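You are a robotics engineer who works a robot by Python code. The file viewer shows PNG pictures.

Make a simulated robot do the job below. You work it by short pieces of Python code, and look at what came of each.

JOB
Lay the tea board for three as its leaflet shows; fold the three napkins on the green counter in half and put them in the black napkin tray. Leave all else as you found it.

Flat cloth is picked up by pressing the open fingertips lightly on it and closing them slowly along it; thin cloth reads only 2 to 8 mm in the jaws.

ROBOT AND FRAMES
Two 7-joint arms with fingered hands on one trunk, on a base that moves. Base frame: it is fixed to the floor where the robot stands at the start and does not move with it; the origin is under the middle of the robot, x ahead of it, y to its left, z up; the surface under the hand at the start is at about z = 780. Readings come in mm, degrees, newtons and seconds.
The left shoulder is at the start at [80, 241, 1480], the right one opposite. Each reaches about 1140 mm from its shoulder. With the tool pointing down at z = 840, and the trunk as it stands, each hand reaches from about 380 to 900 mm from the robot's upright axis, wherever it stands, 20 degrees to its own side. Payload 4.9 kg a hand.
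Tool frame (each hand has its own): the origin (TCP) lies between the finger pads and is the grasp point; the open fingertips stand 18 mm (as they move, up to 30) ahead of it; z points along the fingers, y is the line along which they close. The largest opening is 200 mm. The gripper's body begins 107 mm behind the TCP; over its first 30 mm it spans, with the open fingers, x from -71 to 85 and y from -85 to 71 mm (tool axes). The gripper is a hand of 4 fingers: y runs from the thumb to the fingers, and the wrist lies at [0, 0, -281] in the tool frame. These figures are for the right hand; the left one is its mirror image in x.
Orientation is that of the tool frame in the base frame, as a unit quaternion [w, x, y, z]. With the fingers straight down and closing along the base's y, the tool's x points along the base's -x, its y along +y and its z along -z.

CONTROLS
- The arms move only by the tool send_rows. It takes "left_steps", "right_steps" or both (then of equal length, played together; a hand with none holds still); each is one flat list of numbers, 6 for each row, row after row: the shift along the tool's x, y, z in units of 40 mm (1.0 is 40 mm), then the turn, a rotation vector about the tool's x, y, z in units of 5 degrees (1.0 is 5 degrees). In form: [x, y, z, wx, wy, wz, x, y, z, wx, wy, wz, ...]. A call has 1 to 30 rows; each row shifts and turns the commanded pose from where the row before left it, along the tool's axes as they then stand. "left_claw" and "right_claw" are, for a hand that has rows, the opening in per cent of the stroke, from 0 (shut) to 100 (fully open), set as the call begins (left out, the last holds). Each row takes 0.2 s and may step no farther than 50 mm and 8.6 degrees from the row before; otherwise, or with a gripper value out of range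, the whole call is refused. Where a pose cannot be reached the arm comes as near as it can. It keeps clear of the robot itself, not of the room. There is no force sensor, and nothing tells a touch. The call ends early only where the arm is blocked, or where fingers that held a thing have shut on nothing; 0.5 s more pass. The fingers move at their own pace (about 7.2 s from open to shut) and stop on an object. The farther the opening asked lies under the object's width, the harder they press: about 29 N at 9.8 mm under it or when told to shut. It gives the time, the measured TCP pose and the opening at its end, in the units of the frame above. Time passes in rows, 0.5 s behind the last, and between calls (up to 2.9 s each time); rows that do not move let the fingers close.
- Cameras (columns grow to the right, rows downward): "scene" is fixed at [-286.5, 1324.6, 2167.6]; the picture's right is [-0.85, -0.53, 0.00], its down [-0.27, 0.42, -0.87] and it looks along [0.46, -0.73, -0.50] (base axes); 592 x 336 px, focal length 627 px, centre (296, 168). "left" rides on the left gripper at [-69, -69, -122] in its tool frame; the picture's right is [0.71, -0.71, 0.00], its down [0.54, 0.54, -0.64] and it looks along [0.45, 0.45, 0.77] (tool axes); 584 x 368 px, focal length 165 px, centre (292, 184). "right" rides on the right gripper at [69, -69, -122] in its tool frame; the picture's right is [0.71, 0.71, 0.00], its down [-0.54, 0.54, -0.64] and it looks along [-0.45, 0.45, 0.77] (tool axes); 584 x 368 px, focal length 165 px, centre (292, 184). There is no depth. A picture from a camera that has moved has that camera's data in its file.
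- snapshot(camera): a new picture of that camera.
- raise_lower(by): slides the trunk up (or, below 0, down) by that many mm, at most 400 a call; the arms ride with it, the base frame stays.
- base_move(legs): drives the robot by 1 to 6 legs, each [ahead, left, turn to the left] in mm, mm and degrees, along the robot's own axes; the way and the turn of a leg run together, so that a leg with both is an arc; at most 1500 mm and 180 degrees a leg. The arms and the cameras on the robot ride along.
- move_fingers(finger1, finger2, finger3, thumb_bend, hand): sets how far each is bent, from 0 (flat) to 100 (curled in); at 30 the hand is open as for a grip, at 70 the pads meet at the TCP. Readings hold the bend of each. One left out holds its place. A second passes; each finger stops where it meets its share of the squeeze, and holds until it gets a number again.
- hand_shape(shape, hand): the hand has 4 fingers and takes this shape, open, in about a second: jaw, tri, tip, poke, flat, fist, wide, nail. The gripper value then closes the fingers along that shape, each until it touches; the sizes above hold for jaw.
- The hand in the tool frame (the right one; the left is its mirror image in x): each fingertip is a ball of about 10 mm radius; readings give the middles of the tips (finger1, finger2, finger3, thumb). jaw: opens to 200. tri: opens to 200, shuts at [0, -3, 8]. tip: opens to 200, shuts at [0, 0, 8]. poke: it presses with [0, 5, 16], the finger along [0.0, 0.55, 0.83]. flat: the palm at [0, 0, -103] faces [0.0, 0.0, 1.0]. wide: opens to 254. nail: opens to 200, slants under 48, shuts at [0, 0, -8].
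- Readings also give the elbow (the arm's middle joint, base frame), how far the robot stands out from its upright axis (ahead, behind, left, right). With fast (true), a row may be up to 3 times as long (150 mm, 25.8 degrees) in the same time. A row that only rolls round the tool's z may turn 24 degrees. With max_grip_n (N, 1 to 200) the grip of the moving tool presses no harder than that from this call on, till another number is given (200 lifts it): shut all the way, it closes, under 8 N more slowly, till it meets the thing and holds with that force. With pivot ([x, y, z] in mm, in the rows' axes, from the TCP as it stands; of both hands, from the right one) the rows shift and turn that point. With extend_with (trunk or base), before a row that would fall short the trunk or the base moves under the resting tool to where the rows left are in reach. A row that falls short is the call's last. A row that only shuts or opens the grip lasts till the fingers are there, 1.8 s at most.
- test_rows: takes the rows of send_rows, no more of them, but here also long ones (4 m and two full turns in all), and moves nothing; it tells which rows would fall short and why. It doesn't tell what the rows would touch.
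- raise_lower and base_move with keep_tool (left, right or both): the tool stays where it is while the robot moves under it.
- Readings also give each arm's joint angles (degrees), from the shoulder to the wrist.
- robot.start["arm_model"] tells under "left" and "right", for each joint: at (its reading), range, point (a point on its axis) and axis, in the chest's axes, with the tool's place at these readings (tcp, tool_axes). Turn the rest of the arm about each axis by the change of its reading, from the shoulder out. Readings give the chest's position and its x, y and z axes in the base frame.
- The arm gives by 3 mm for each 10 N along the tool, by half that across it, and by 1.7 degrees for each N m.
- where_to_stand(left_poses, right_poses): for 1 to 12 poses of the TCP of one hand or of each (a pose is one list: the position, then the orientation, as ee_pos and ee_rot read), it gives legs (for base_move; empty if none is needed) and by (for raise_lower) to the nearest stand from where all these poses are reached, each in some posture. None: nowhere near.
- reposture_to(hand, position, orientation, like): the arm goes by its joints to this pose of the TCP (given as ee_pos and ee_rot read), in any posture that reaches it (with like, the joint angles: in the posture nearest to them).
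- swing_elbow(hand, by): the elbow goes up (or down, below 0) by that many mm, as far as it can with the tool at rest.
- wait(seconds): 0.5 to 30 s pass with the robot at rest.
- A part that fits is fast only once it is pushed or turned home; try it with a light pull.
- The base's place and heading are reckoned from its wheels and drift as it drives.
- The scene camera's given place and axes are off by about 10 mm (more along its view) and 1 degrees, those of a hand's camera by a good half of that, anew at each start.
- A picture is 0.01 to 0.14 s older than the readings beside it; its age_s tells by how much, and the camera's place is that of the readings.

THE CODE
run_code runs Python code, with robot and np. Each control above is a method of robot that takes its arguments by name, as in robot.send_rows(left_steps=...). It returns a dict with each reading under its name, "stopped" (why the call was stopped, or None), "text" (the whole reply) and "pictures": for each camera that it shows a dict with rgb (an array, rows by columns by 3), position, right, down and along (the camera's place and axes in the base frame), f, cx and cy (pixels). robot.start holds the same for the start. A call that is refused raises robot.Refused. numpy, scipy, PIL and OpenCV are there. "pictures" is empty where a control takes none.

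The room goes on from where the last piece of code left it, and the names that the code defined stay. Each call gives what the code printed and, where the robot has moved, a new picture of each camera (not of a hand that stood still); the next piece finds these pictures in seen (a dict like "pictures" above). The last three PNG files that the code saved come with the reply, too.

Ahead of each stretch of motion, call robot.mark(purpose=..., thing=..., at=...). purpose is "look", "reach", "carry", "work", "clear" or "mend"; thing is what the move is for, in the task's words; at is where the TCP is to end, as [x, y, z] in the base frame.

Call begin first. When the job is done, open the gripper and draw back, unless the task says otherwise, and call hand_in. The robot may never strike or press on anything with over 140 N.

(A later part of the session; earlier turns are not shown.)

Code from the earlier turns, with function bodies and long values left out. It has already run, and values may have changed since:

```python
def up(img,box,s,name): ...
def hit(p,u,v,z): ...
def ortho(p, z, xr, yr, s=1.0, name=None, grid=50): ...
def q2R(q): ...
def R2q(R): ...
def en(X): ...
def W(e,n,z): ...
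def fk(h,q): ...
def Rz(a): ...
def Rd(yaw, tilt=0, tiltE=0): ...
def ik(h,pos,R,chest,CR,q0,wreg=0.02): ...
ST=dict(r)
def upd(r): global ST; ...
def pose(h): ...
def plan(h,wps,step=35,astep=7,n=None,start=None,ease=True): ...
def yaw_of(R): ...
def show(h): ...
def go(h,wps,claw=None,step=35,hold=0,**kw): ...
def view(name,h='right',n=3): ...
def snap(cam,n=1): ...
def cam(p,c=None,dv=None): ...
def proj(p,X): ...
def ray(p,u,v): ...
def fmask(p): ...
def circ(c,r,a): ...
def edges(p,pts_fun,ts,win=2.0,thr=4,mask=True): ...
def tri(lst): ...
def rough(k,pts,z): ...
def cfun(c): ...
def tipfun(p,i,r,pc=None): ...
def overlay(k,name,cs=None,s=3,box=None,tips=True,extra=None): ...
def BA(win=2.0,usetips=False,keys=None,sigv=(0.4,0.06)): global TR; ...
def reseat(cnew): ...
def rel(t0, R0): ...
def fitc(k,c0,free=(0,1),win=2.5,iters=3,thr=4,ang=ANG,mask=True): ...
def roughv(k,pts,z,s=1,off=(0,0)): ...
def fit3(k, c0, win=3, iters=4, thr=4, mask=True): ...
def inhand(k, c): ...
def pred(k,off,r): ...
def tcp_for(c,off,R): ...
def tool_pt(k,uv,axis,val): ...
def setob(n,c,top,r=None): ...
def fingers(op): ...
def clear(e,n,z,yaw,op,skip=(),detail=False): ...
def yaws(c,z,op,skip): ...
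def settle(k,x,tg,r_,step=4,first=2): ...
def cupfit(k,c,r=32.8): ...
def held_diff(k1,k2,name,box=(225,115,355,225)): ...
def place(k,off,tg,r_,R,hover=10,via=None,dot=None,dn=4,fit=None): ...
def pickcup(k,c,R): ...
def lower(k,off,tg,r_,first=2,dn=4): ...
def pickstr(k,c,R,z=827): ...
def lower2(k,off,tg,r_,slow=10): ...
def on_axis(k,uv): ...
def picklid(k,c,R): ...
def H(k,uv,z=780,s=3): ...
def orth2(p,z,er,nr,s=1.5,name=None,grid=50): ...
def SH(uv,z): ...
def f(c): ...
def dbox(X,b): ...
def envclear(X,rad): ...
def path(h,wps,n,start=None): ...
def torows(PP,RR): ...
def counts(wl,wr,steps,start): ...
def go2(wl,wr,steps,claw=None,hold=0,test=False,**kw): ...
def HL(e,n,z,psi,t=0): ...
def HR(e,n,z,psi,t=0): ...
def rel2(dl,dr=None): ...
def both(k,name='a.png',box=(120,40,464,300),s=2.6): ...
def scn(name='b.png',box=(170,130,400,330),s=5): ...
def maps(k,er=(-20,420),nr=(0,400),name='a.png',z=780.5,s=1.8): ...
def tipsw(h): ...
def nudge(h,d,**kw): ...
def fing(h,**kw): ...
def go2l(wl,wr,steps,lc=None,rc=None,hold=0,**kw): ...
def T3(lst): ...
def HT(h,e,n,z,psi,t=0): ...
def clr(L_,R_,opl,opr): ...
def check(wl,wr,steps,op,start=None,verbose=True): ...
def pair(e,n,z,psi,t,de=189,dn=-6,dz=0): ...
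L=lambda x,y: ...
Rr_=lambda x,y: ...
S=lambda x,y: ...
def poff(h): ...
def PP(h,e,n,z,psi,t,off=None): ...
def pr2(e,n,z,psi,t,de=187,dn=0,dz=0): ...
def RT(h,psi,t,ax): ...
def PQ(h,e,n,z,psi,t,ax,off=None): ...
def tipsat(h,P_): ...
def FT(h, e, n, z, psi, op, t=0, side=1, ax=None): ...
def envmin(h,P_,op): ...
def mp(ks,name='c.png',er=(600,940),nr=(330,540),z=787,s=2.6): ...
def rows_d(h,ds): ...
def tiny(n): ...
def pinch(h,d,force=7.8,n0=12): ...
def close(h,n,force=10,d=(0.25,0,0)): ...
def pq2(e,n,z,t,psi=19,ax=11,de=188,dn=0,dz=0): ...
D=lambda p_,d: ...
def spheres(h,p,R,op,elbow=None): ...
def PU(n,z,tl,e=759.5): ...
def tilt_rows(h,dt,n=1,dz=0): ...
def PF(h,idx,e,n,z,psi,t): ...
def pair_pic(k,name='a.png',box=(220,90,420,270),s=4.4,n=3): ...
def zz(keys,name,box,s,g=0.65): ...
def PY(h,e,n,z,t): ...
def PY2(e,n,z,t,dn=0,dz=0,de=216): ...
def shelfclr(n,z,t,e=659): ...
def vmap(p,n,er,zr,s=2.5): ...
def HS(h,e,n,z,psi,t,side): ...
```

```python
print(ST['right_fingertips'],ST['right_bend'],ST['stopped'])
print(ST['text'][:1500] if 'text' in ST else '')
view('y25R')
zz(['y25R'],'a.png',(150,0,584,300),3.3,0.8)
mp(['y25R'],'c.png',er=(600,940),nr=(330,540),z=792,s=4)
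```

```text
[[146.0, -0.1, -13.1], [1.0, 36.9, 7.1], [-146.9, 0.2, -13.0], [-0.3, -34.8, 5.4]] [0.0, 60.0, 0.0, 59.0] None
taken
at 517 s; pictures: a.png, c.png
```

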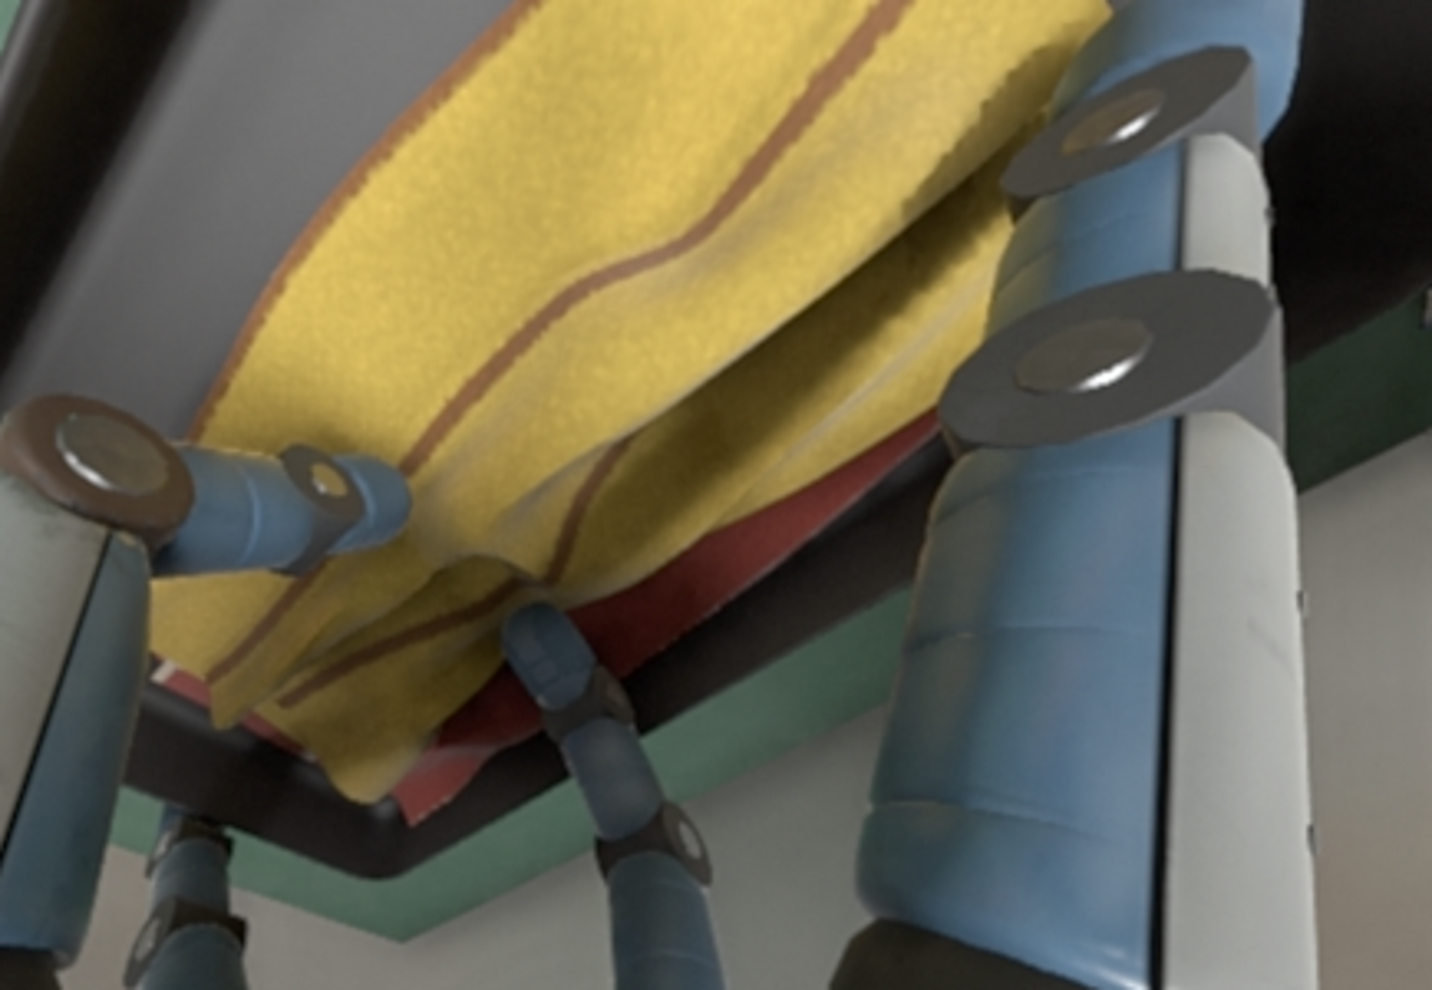

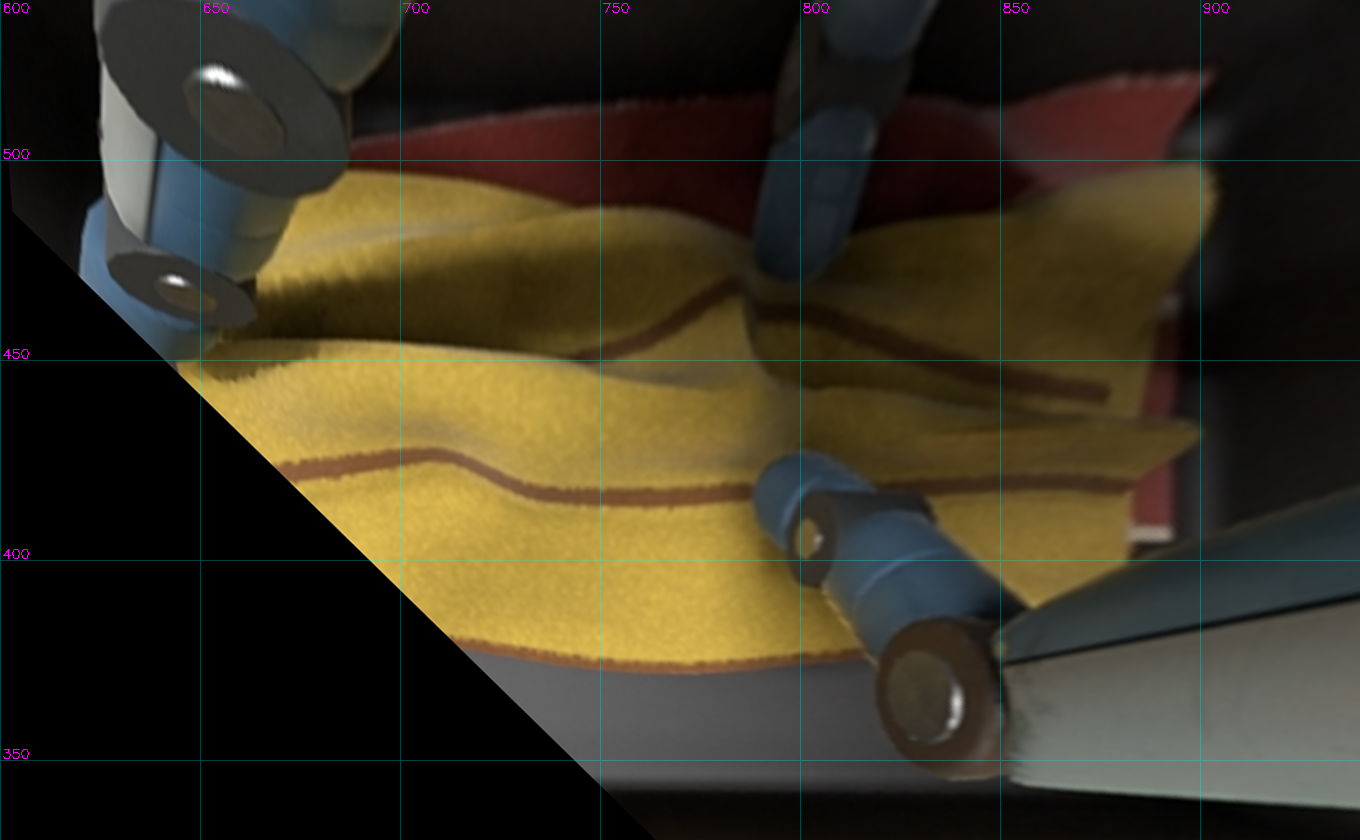

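```python
robot.mark(purpose='mend',thing='yellow napkin',at=[float(x) for x in HS('right',866,437,802,0,0.5,4)[0]])
go('right',[(*HS('right',798,447,815,0,0,4),7),(*HS('right',830,445,832,0,0,4),16),(*HS('right',866,442,830,0,0,4),14)])
go('right',[],claw=23,hold=2)
print(ST['right_fingertips'])
view('y26R')
zz(['y26R'],'a.png',(150,0,584,300),3.3,0.8)
mp(['y26R'],'c.png',er=(600,940),nr=(330,540),z=792,s=4)
```

```text
right t 519.0 enz [866.3 441.2 825.5] yaw -90.2 zaxis [-0.075, 0.003, -0.997] open 58.5 q [47.0, 87.2, -120.6, 68.5, 103.7, -58.8, 18.0] stopped None
right t 520.3 enz [866.1 441.2 825.6] yaw -90.1 zaxis [-0.072, 0.004, -0.997] open 45.6 q [47.0, 87.2, -120.6, 68.5, 103.6, -58.8, 18.1] stopped None
[[143.3, 0.2, -10.7], [0.2, 29.7, 7.2], [-138.5, 0.2, -6.8], [0.1, -31.5, 7.3]]
at 520 s; pictures: scene, right, a.png, c.png
```

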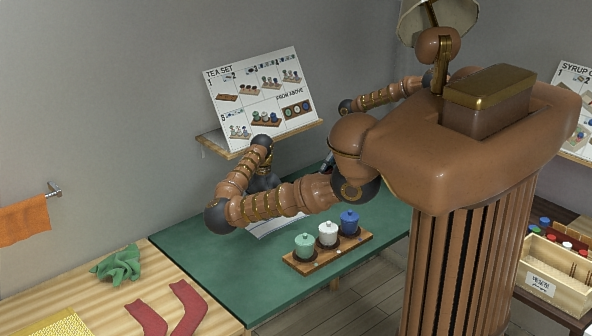

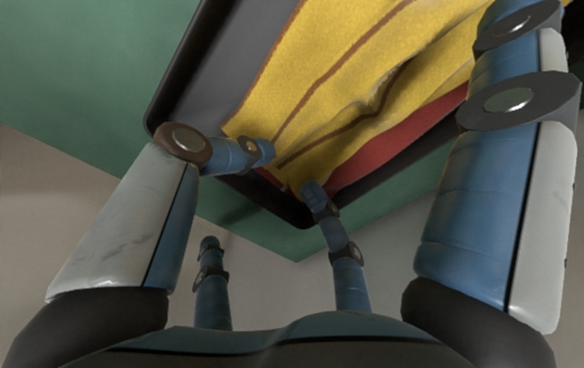

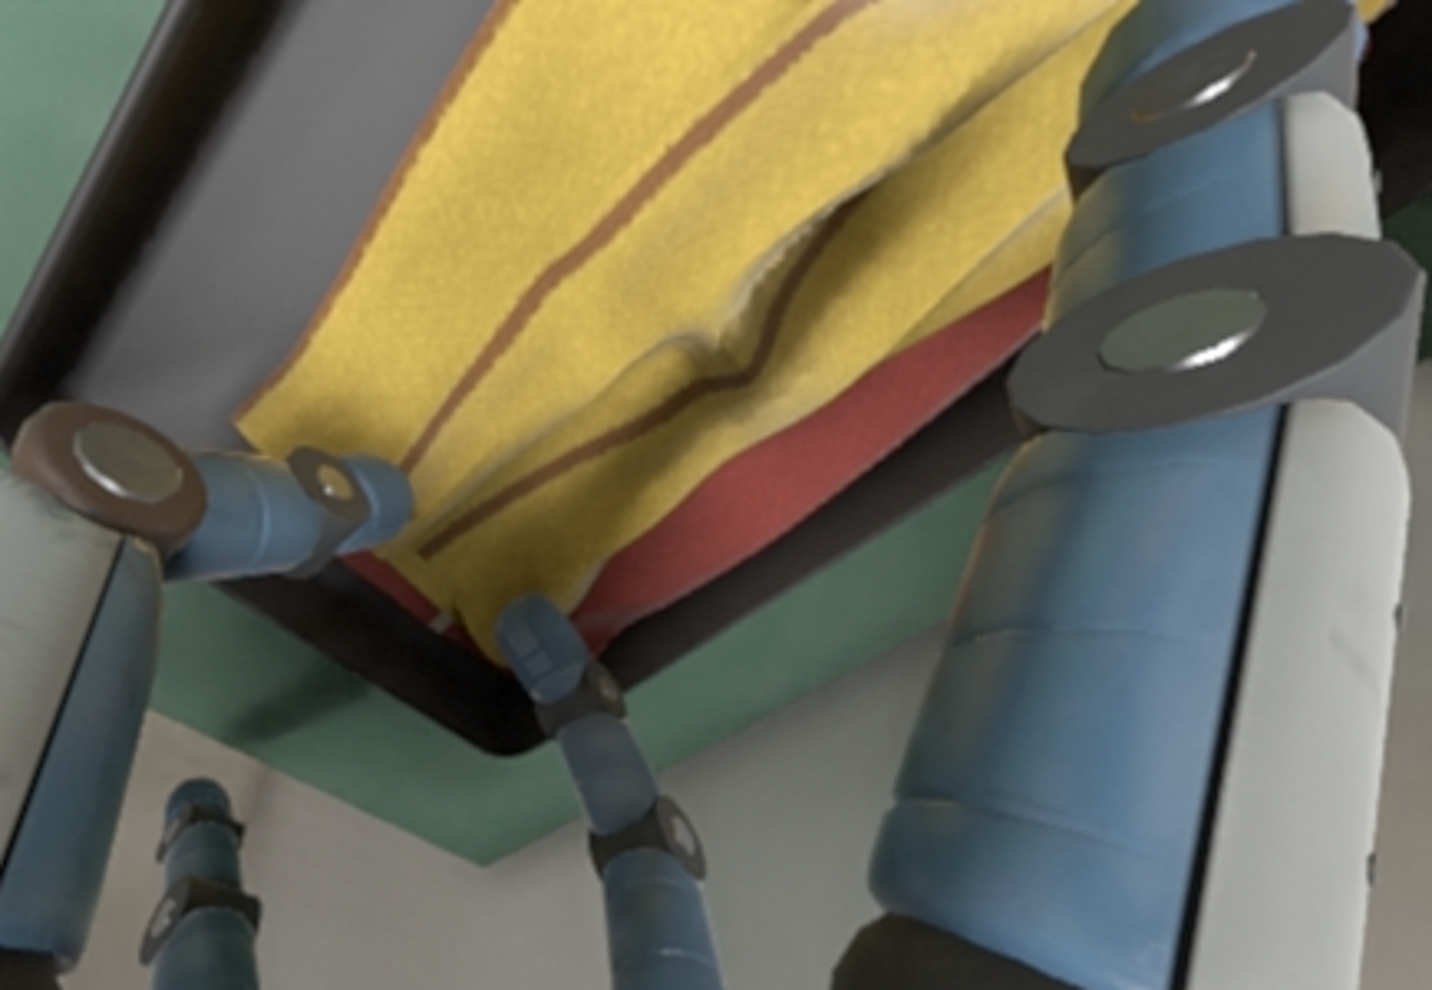

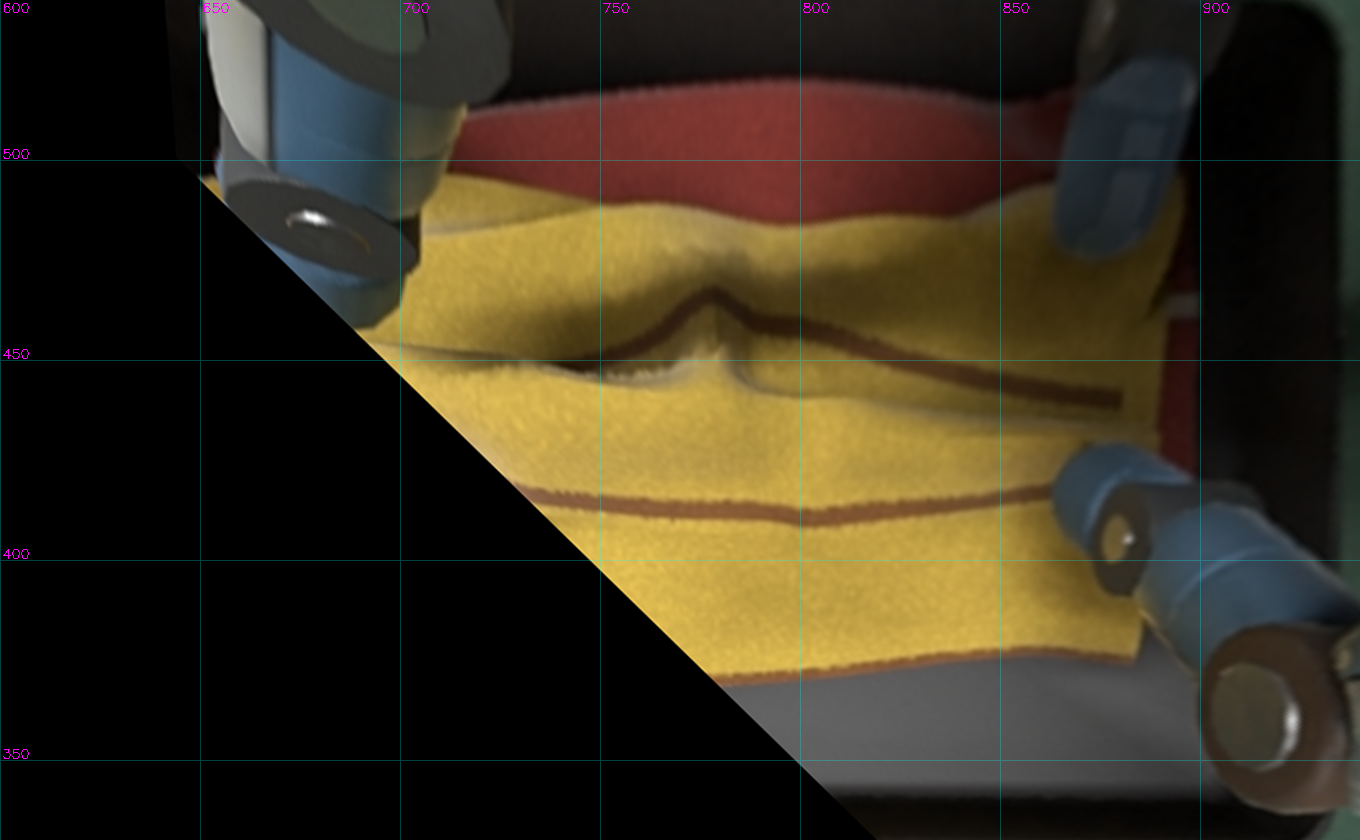

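```python
go('right',[(*HS('right',866,452,810,0,0,4),7),(*HS('right',866,455,802,0,0,4),3)])
print(np.round(tipsw('right')[[1,3]],1).tolist())
for k in range(1,5):
    upd(robot.send_rows(right_steps=rows_d('right',[(0,-4.3,-0.25)]),right_claw=23+5*k))
    print(np.round(tipsw('right')[[1,3]],1).tolist())
view('y27R')
zz(['y27R'],'a.png',(150,0,584,300),3.3,0.8)
mp(['y27R'],'c.png',er=(600,940),nr=(330,540),z=792,s=4)
```

```text
right t 521.8 enz [866.  453.9 804.8] yaw -90.1 zaxis [-0.066, -0.008, -0.998] open 46.0 q [44.3, 84.2, -120.0, 62.3, 103.5, -59.9, 15.4] stopped None
[[865.6, 486.5, 795.8], [864.7, 421.6, 796.9]]
[[864.7, 486.4, 796.5], [865.1, 413.1, 796.9]]
[[865.2, 485.0, 796.6], [865.6, 408.0, 797.1]]
[[867.2, 488.8, 797.3], [866.1, 390.5, 796.1]]
[[867.2, 485.1, 797.2], [865.9, 386.8, 796.0]]
at 526 s; pictures: scene, right, a.png, c.png
```

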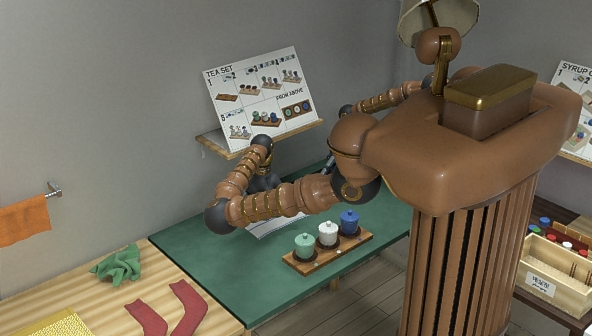

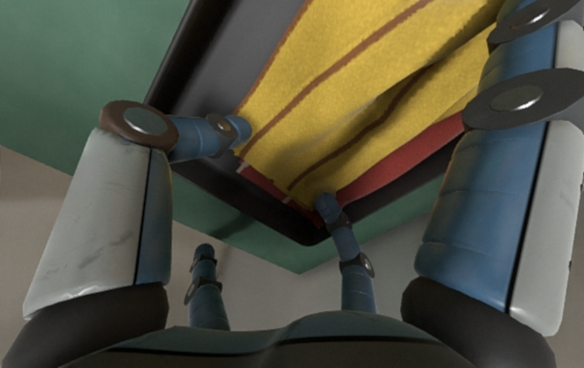

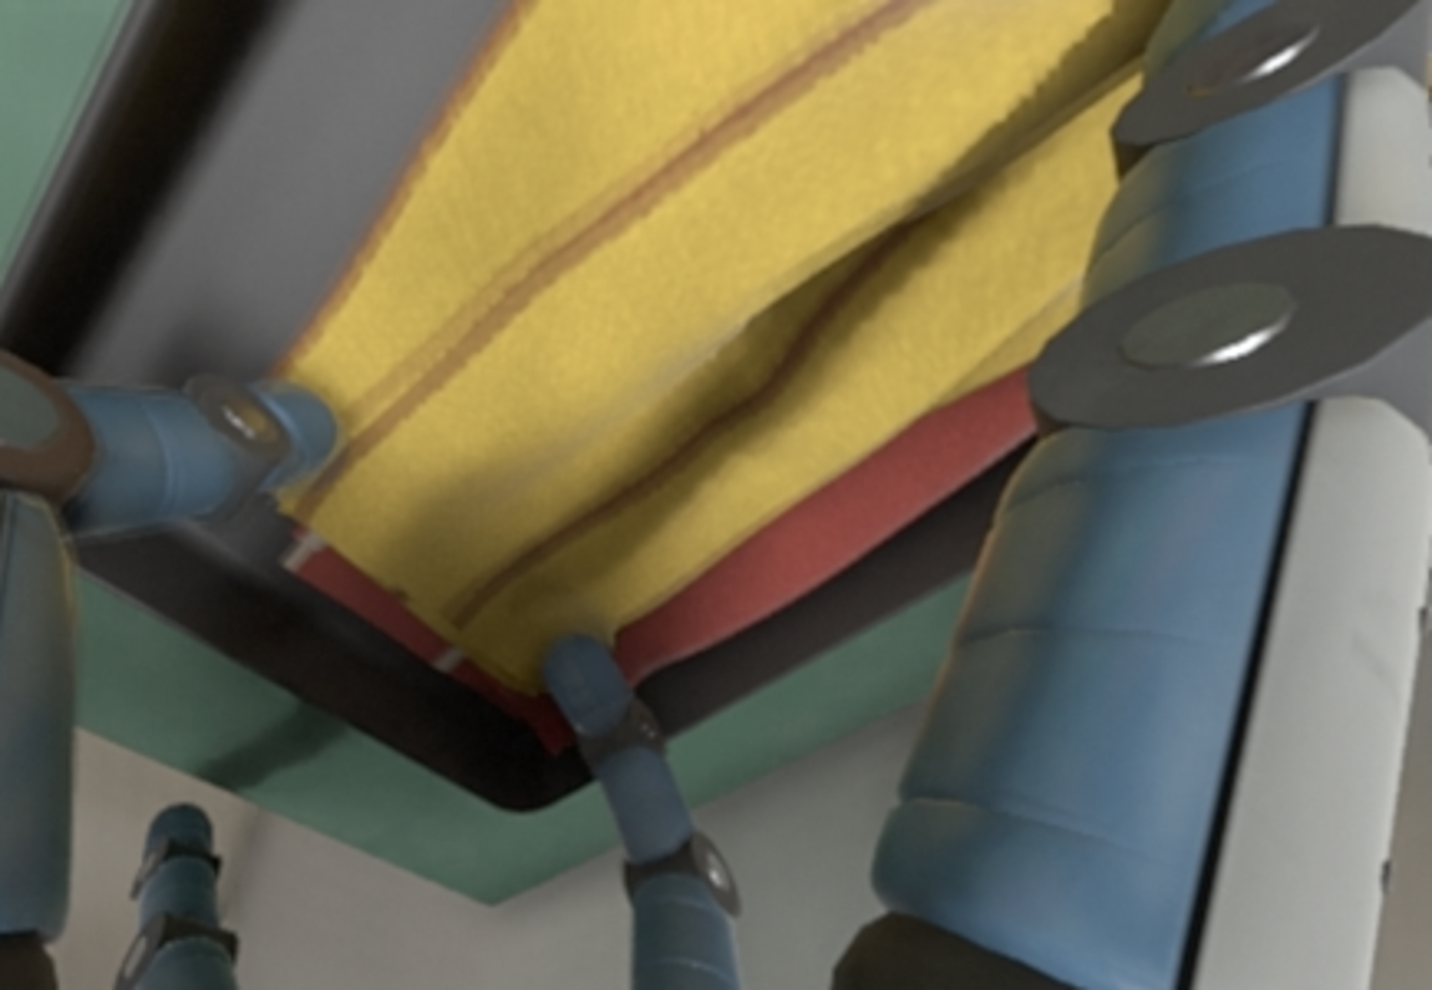

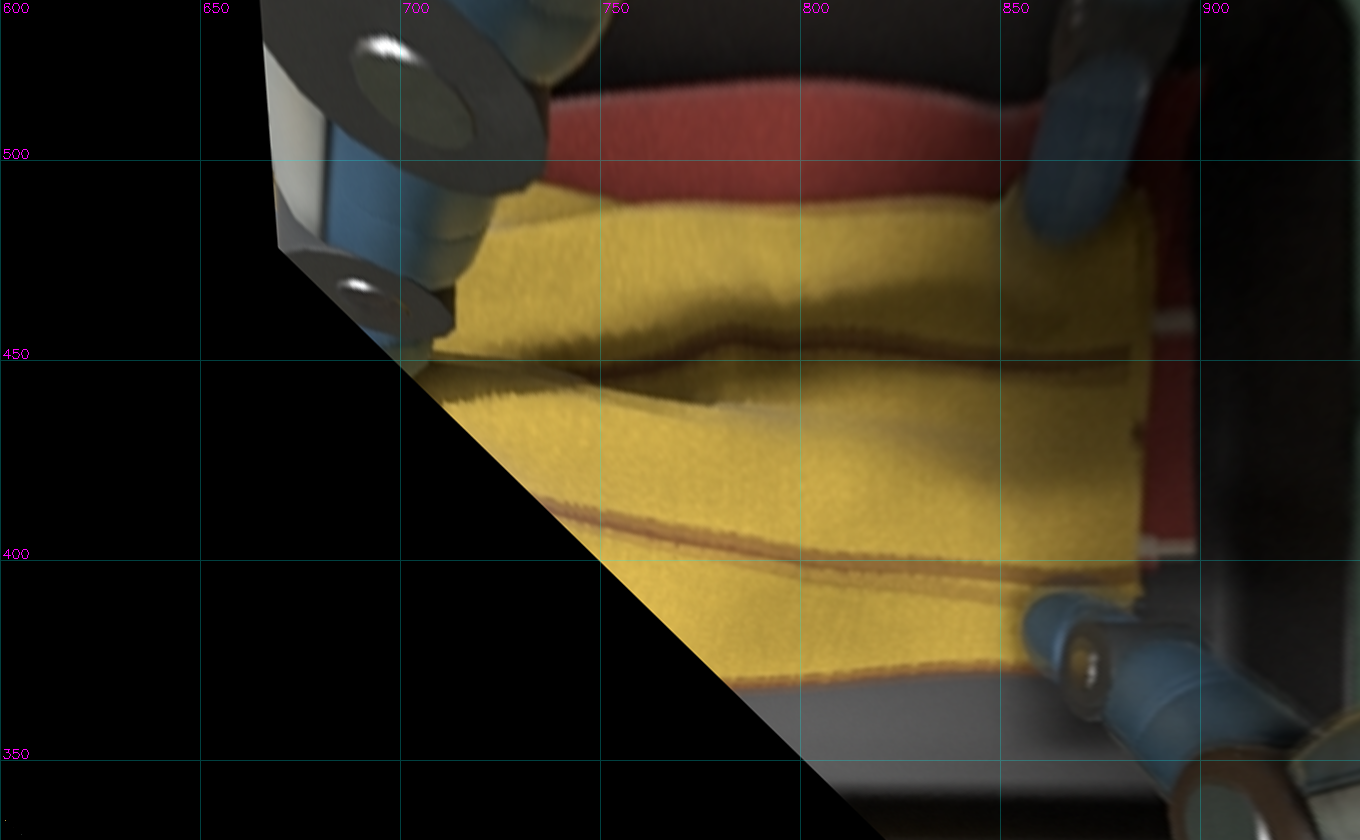

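```python
robot.mark(purpose='mend',thing='yellow napkin',at=[float(x) for x in HS('right',790,440,835,0,0,5)[0]])
go('right',[(*HS('right',866,437,818,0,0,4),8),(*HS('right',835,438,838,0,0,4),16),(*HS('right',790,440,840,0,0,5),16)])
print(ST['right_fingertips'])
upd(robot.wait(seconds=0.5))
view('y28R');view('y28L','left')
zz(['y28R'],'a.png',(150,0,584,300),3.3,0.8)
mp(['y28R'],'c.png',er=(600,940),nr=(330,540),z=792,s=4)
zz(['y28L'],'b.png',(420,80,584,260),6,0.8)
```

```text
t: 526.9
left_ee_pos: [837.5, -257.5, 879.3]
left_ee_rot: [0.0, -0.458, 0.889, -0.001]
left_opening: 19.9
left_shape: tip
left_bend: [0.0, 66.0, 0.0, 66.0]
left_fingertips: [[-146.4, 0.5, -13.2], [0.2, 19.6, 8.1], [145.2, 0.4, -12.4], [-0.2, -19.5, 7.5]]
left_joint angles: [31.8, 61.8, -86.0, 95.1, 61.9, -95.6, -138.3]
left_elbow: [704.0, 140.0, 1140.0]
right_ee_pos: [787.7, -752.2, 827.8]
right_ee_rot: [-0.021, 0.802, 0.597, 0.025]
right_opening: 85.0
right_shape: tip
right_bend: [0.0, 53.0, 0.0, 53.0]
right_fingertips: [[145.0, 0.3, -12.8], [0.4, 51.9, 7.4], [-145.3, 0.1, -11.7], [0.1, -52.8, 8.0]]
right_joint angles: [46.4, 87.7, -120.4, 70.9, 102.3, -59.1, 21.3]
right_elbow: [413.0, -768.0, 1310.0]
right joints allow a turn about the tool's z of: [160.0, -190.0]
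trunk travel left (down, up): [-367.0, 473.0]
robot x, y, heading: [170.0, -133.6, -16.2]
stands out: [870.0, 300.0, 500.0, 630.0]
chest position: [174.4, -137.5, 1348.9]
chest axes: [[0.9597, -0.2811, -0.0055], [0.2811, 0.9597, 0.0008], [0.005, -0.0023, 1.0]]
stopped in row 4 (right hand): the held thing left the tool; the commanded pose is now the measured one
right t 526.9 enz [846.4 437.8 827.8] yaw -90.1 zaxis [-0.065, -0.004, -0.998] open 85.0 q [46.4, 87.7, -120.4, 70.9, 102.3, -59.1, 21.3] stopped stopped in row 4 (right hand): the held thing left the tool; the commanded pose is now the measured one
[[145.0, 0.3, -12.8], [0.4, 51.9, 7.4], [-145.3, 0.1, -11.7], [0.1, -52.8, 8.0]]
at 527 s; pictures: scene, right, a.png, c.png, b.png
```

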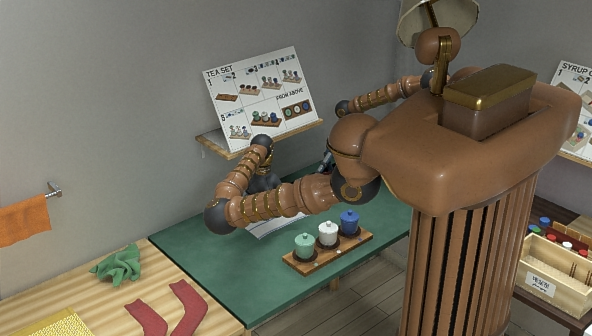

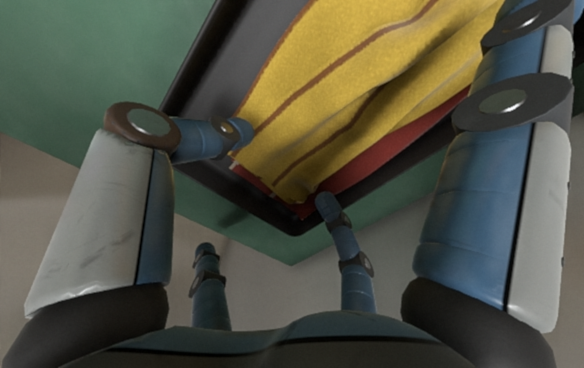

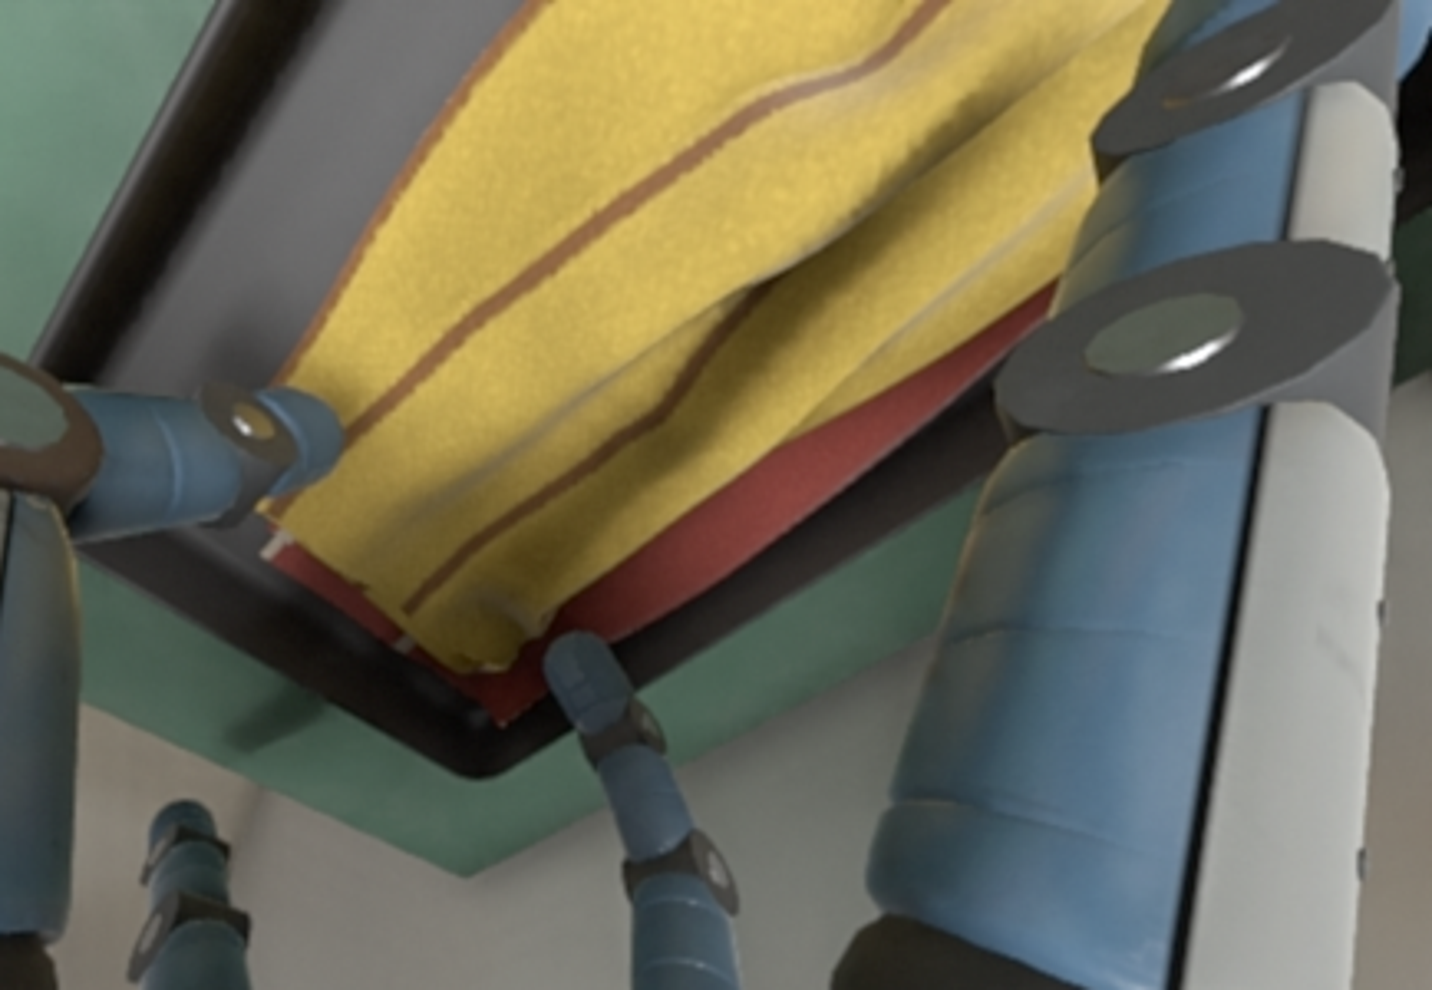

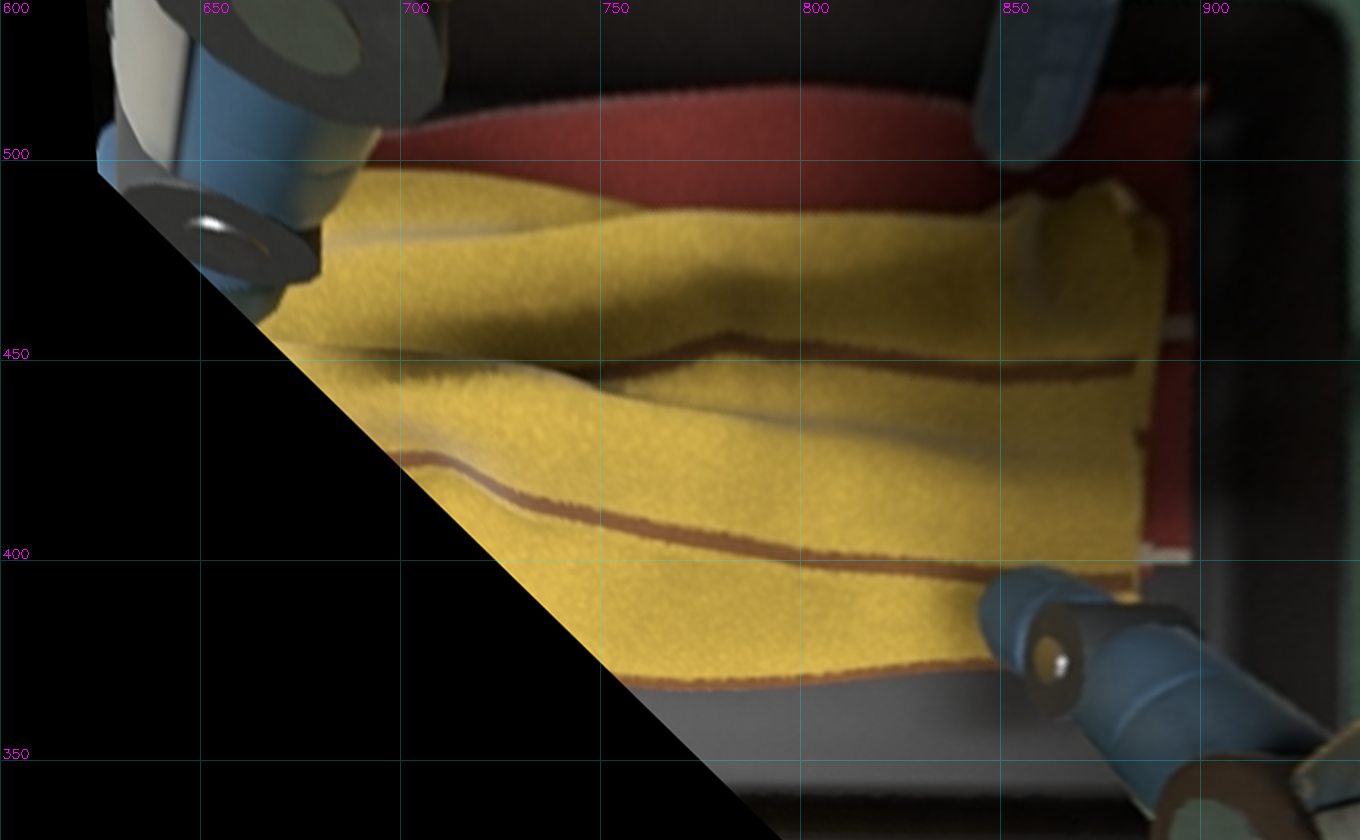

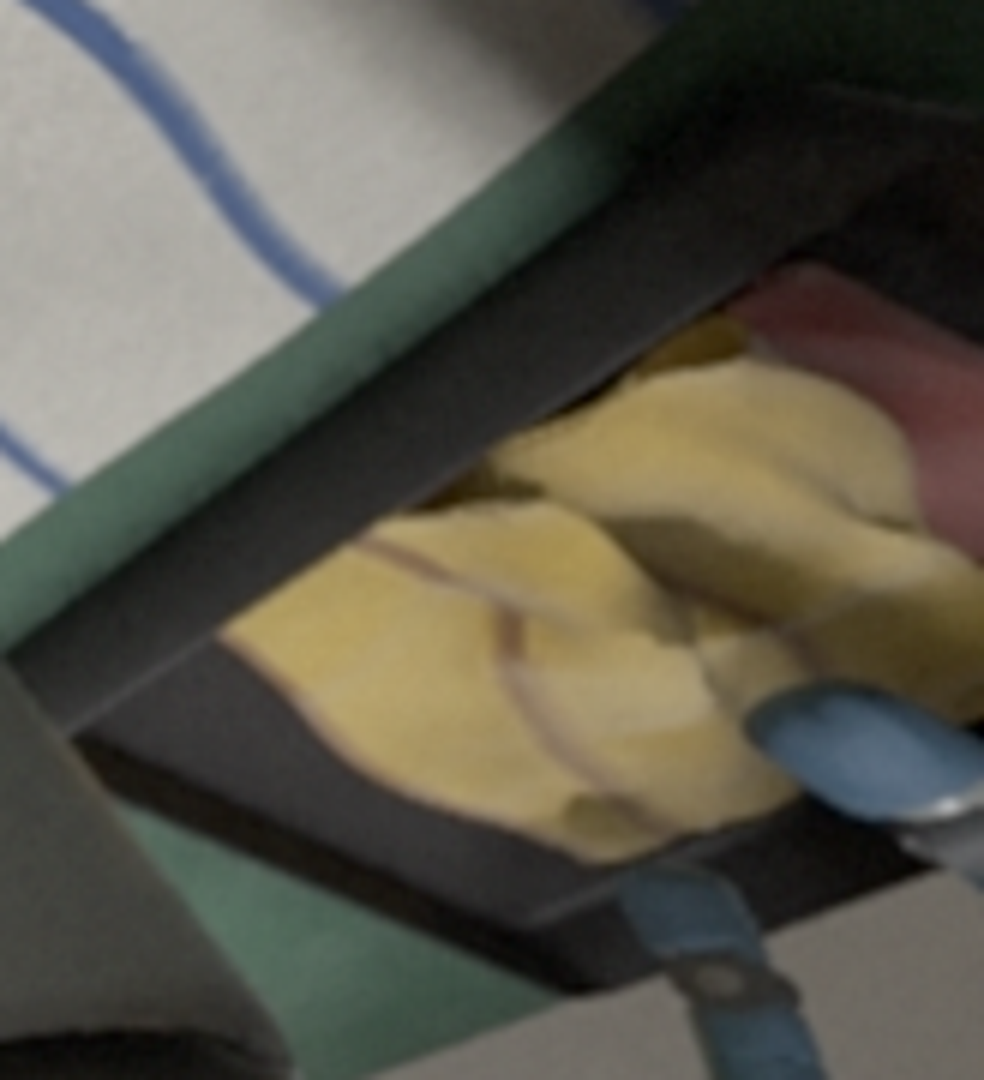

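```python
def NT(e,n,z,t,side=0,h='right',r=10.5):
    R=HS(h,0,0,0,0,t,side)[1]; return (W(e,n,z)-R@np.array([0,-r if h=='right' else r,8]),R)
wr=[HS('right',790,425,850,0,12,0),NT(700,420,835,16,-2),NT(664,423,822,16,-2)]
L=pose('left')
T=check([L]*3,wr,[25]*3,(20,20))
T=check([L]*2,[NT(664,423,795,16,-2),NT(664,392,794,13,-2)],[10]*2,(20,0),start={'left':L,'right':wr[-1]})
print(robot.test_rows(right_steps=torows(*path('right',wr+[NT(664,423,795,16,-2),NT(664,392,794,13,-2)],[3,4,2,3,3])))['text'][:120])
robot.mark(purpose='mend',thing='yellow napkin',at=[float(x) for x in NT(664,392,794,13,-2)[0]])
go('right',[(*w,22) for w in wr],claw=1.5)
print(tipsw('right'))
view('y29R');view('y29L','left')
zz(['y29R'],'a.png',(150,0,584,300),3.3,0.8)
mp(['y29R'],'c.png',er=(600,940),nr=(330,540),z=792,s=4)
```

```text
rows [3, 4, 2] {('right', 'shelf'): (7.2, 5)} hands [233, 214, 195, 176, 160, 145, 131, 116, 98, 80] {'left': [31.0, 62.0, -86.0, 94.0, 62.0, -95.0, -138.0], 'right': [38.0, 91.0, -124.0, 93.0, 70.0, -50.0, 67.0]}
rows [3, 4] {('right', 'shelf'): (14.8, 0), ('right', 'trN'): (1.7, 7)} hands [80, 77, 75, 74, 72, 71, 70, 69] {'left': [31.0, 62.0, -86.0, 94.0, 62.0, -95.0, -138.0], 'right': [41.0, 84.0, -119.0, 94.0, 66.0, -56.0, 64.0]}
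every row is in reach
right fingertips at the last pose, as now bent (base frame): [[843.0, -425.0, 811.0], [854.0, -581
right t 529.7 enz [663.1 430.9 832.2] yaw -90.3 zaxis [0.042, 0.272, -0.961] open 19.1 q [36.1, 93.1, -126.1, 93.9, 71.1, -48.5, 69.3] stopped None
[[517.7 428.5 838.4]
 [663.7 453.  829.8]
 [807.8 427.  849.6]
 [663.7 415.5 819.1]]
at 530 s; pictures: scene, right, a.png, c.png
```

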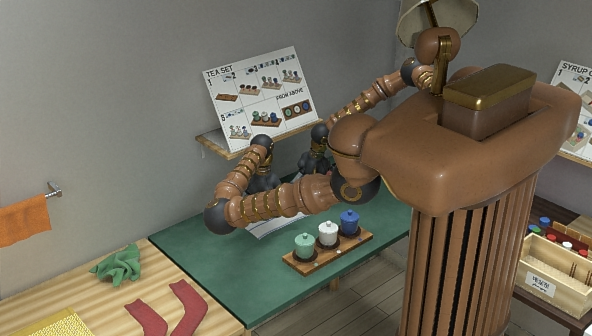

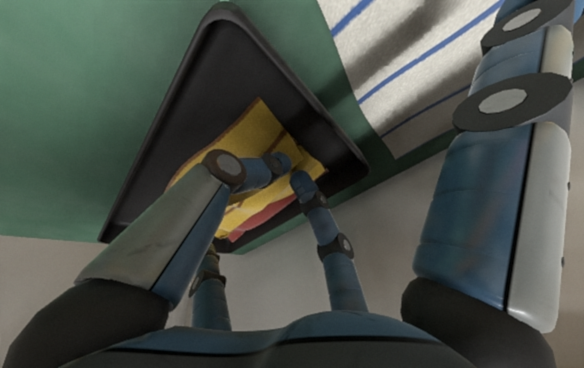

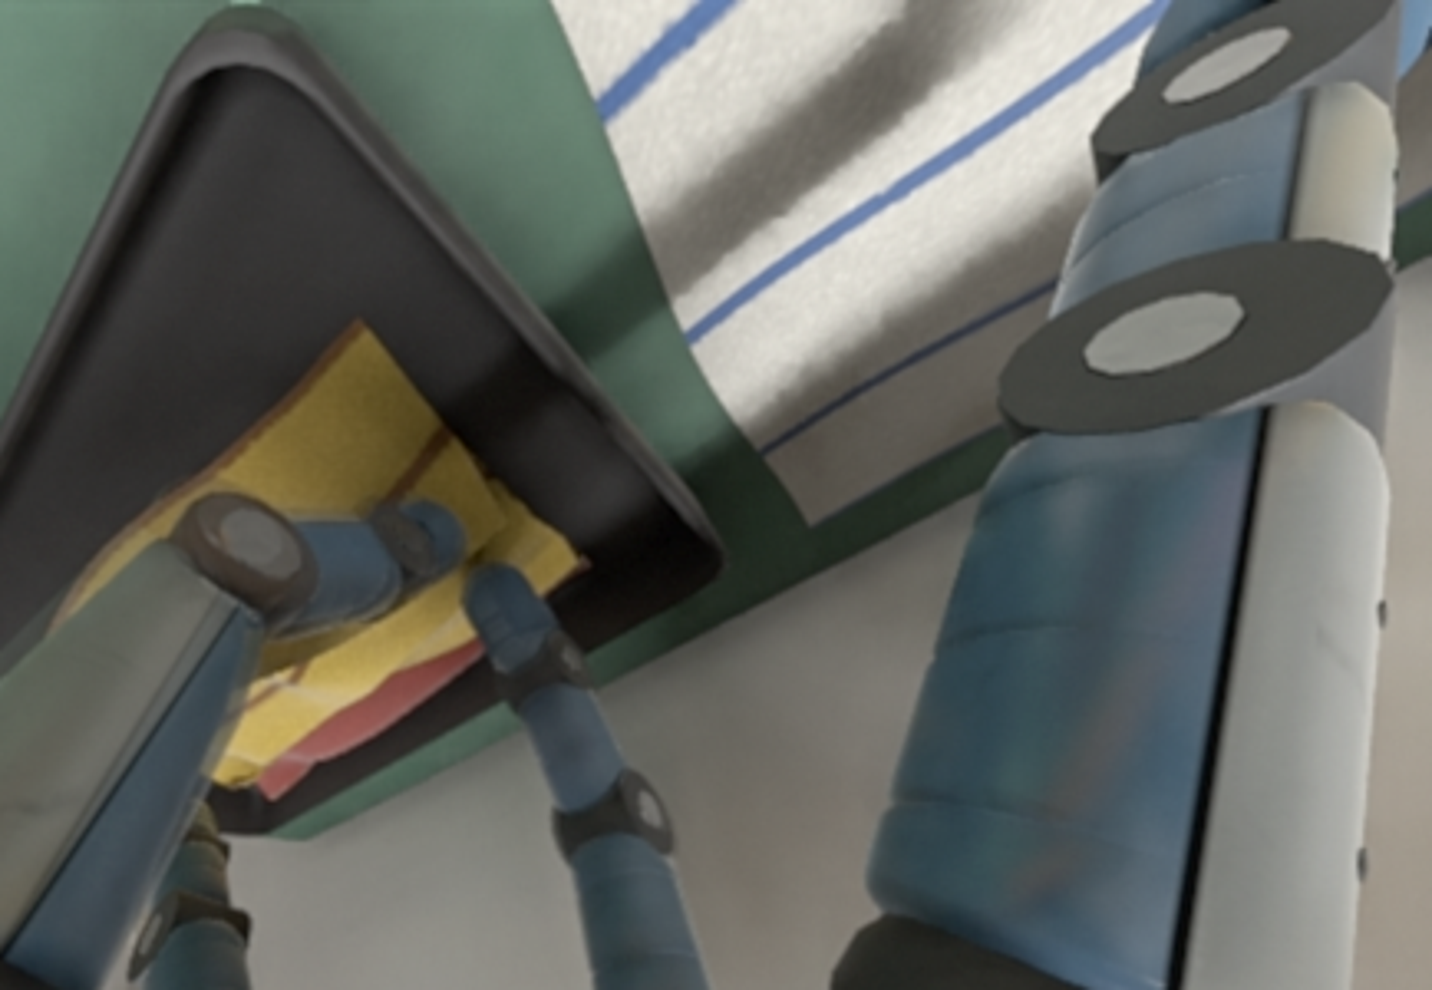

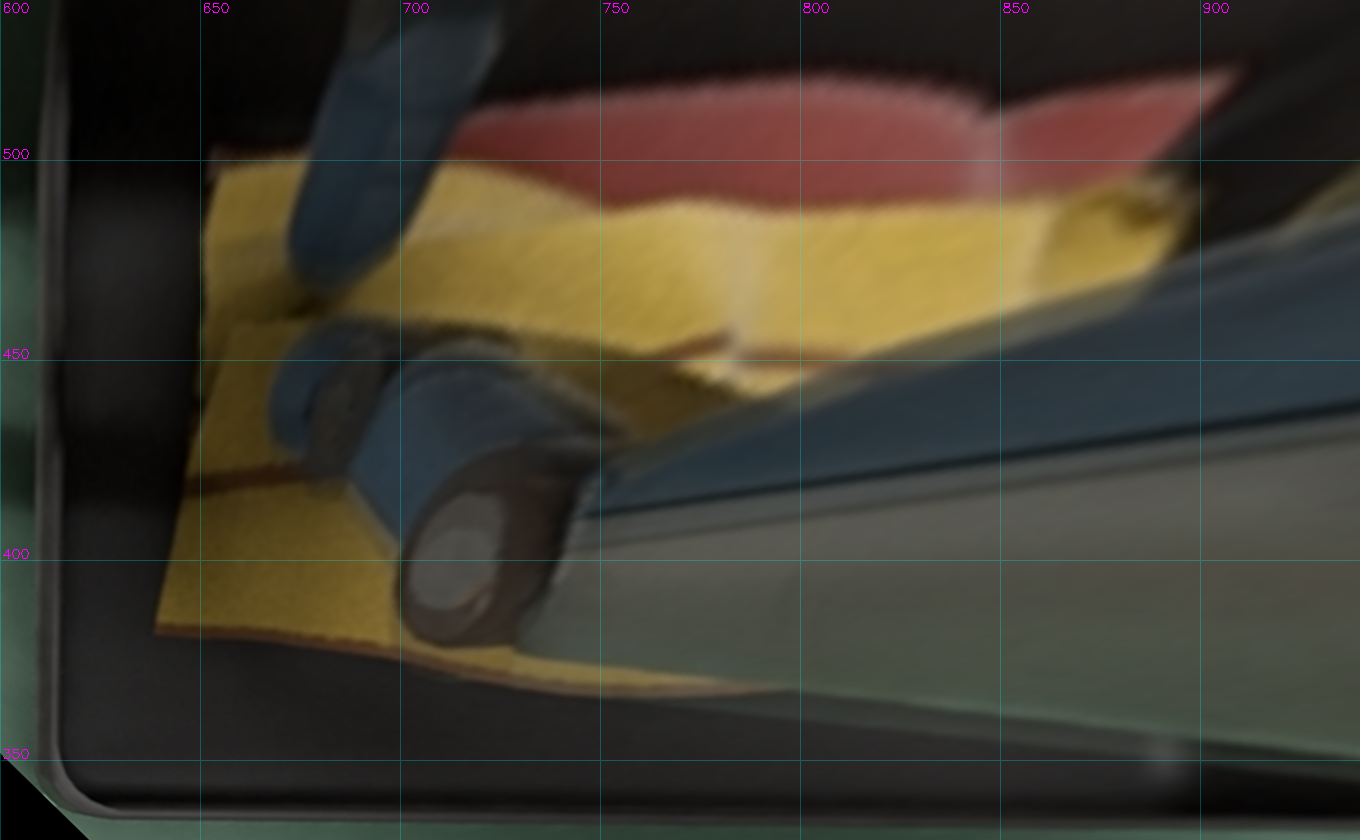

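```python
go('right',[(*NT(664,423,803,16,-2),10),(*NT(664,423,795.5,16,-2),3)])
print(tipsw('right'),ST['right_fingertips'])
upd(robot.send_rows(right_steps=rows_d('right',[(0,-5,-0.1)]*4)))
print(tipsw('right'))
view('y30R')
mp(['y30R'],'c.png',er=(600,940),nr=(330,540),z=792,s=4)
```

```text
right t 531.7 enz [663.2 431.3 807. ] yaw -89.8 zaxis [0.032, 0.279, -0.96] open 0.0 q [36.0, 90.4, -126.8, 92.0, 68.8, -47.3, 69.0] stopped None
[[536.7 431.1 802.1]
 [663.6 441.7 800.5]
 [787.3 432.8 808.6]
 [663.6 428.1 798. ]] [[126.6, 0.2, 0.7], [-0.2, 8.2, 9.2], [-124.1, 0.3, 2.8], [0.0, -5.6, 7.8]]
[[548.6 412.1 795.7]
 [663.8 421.1 799.8]
 [791.3 412.  809.1]
 [663.7 407.4 797.4]]
at 533 s; pictures: scene, right, c.png
```

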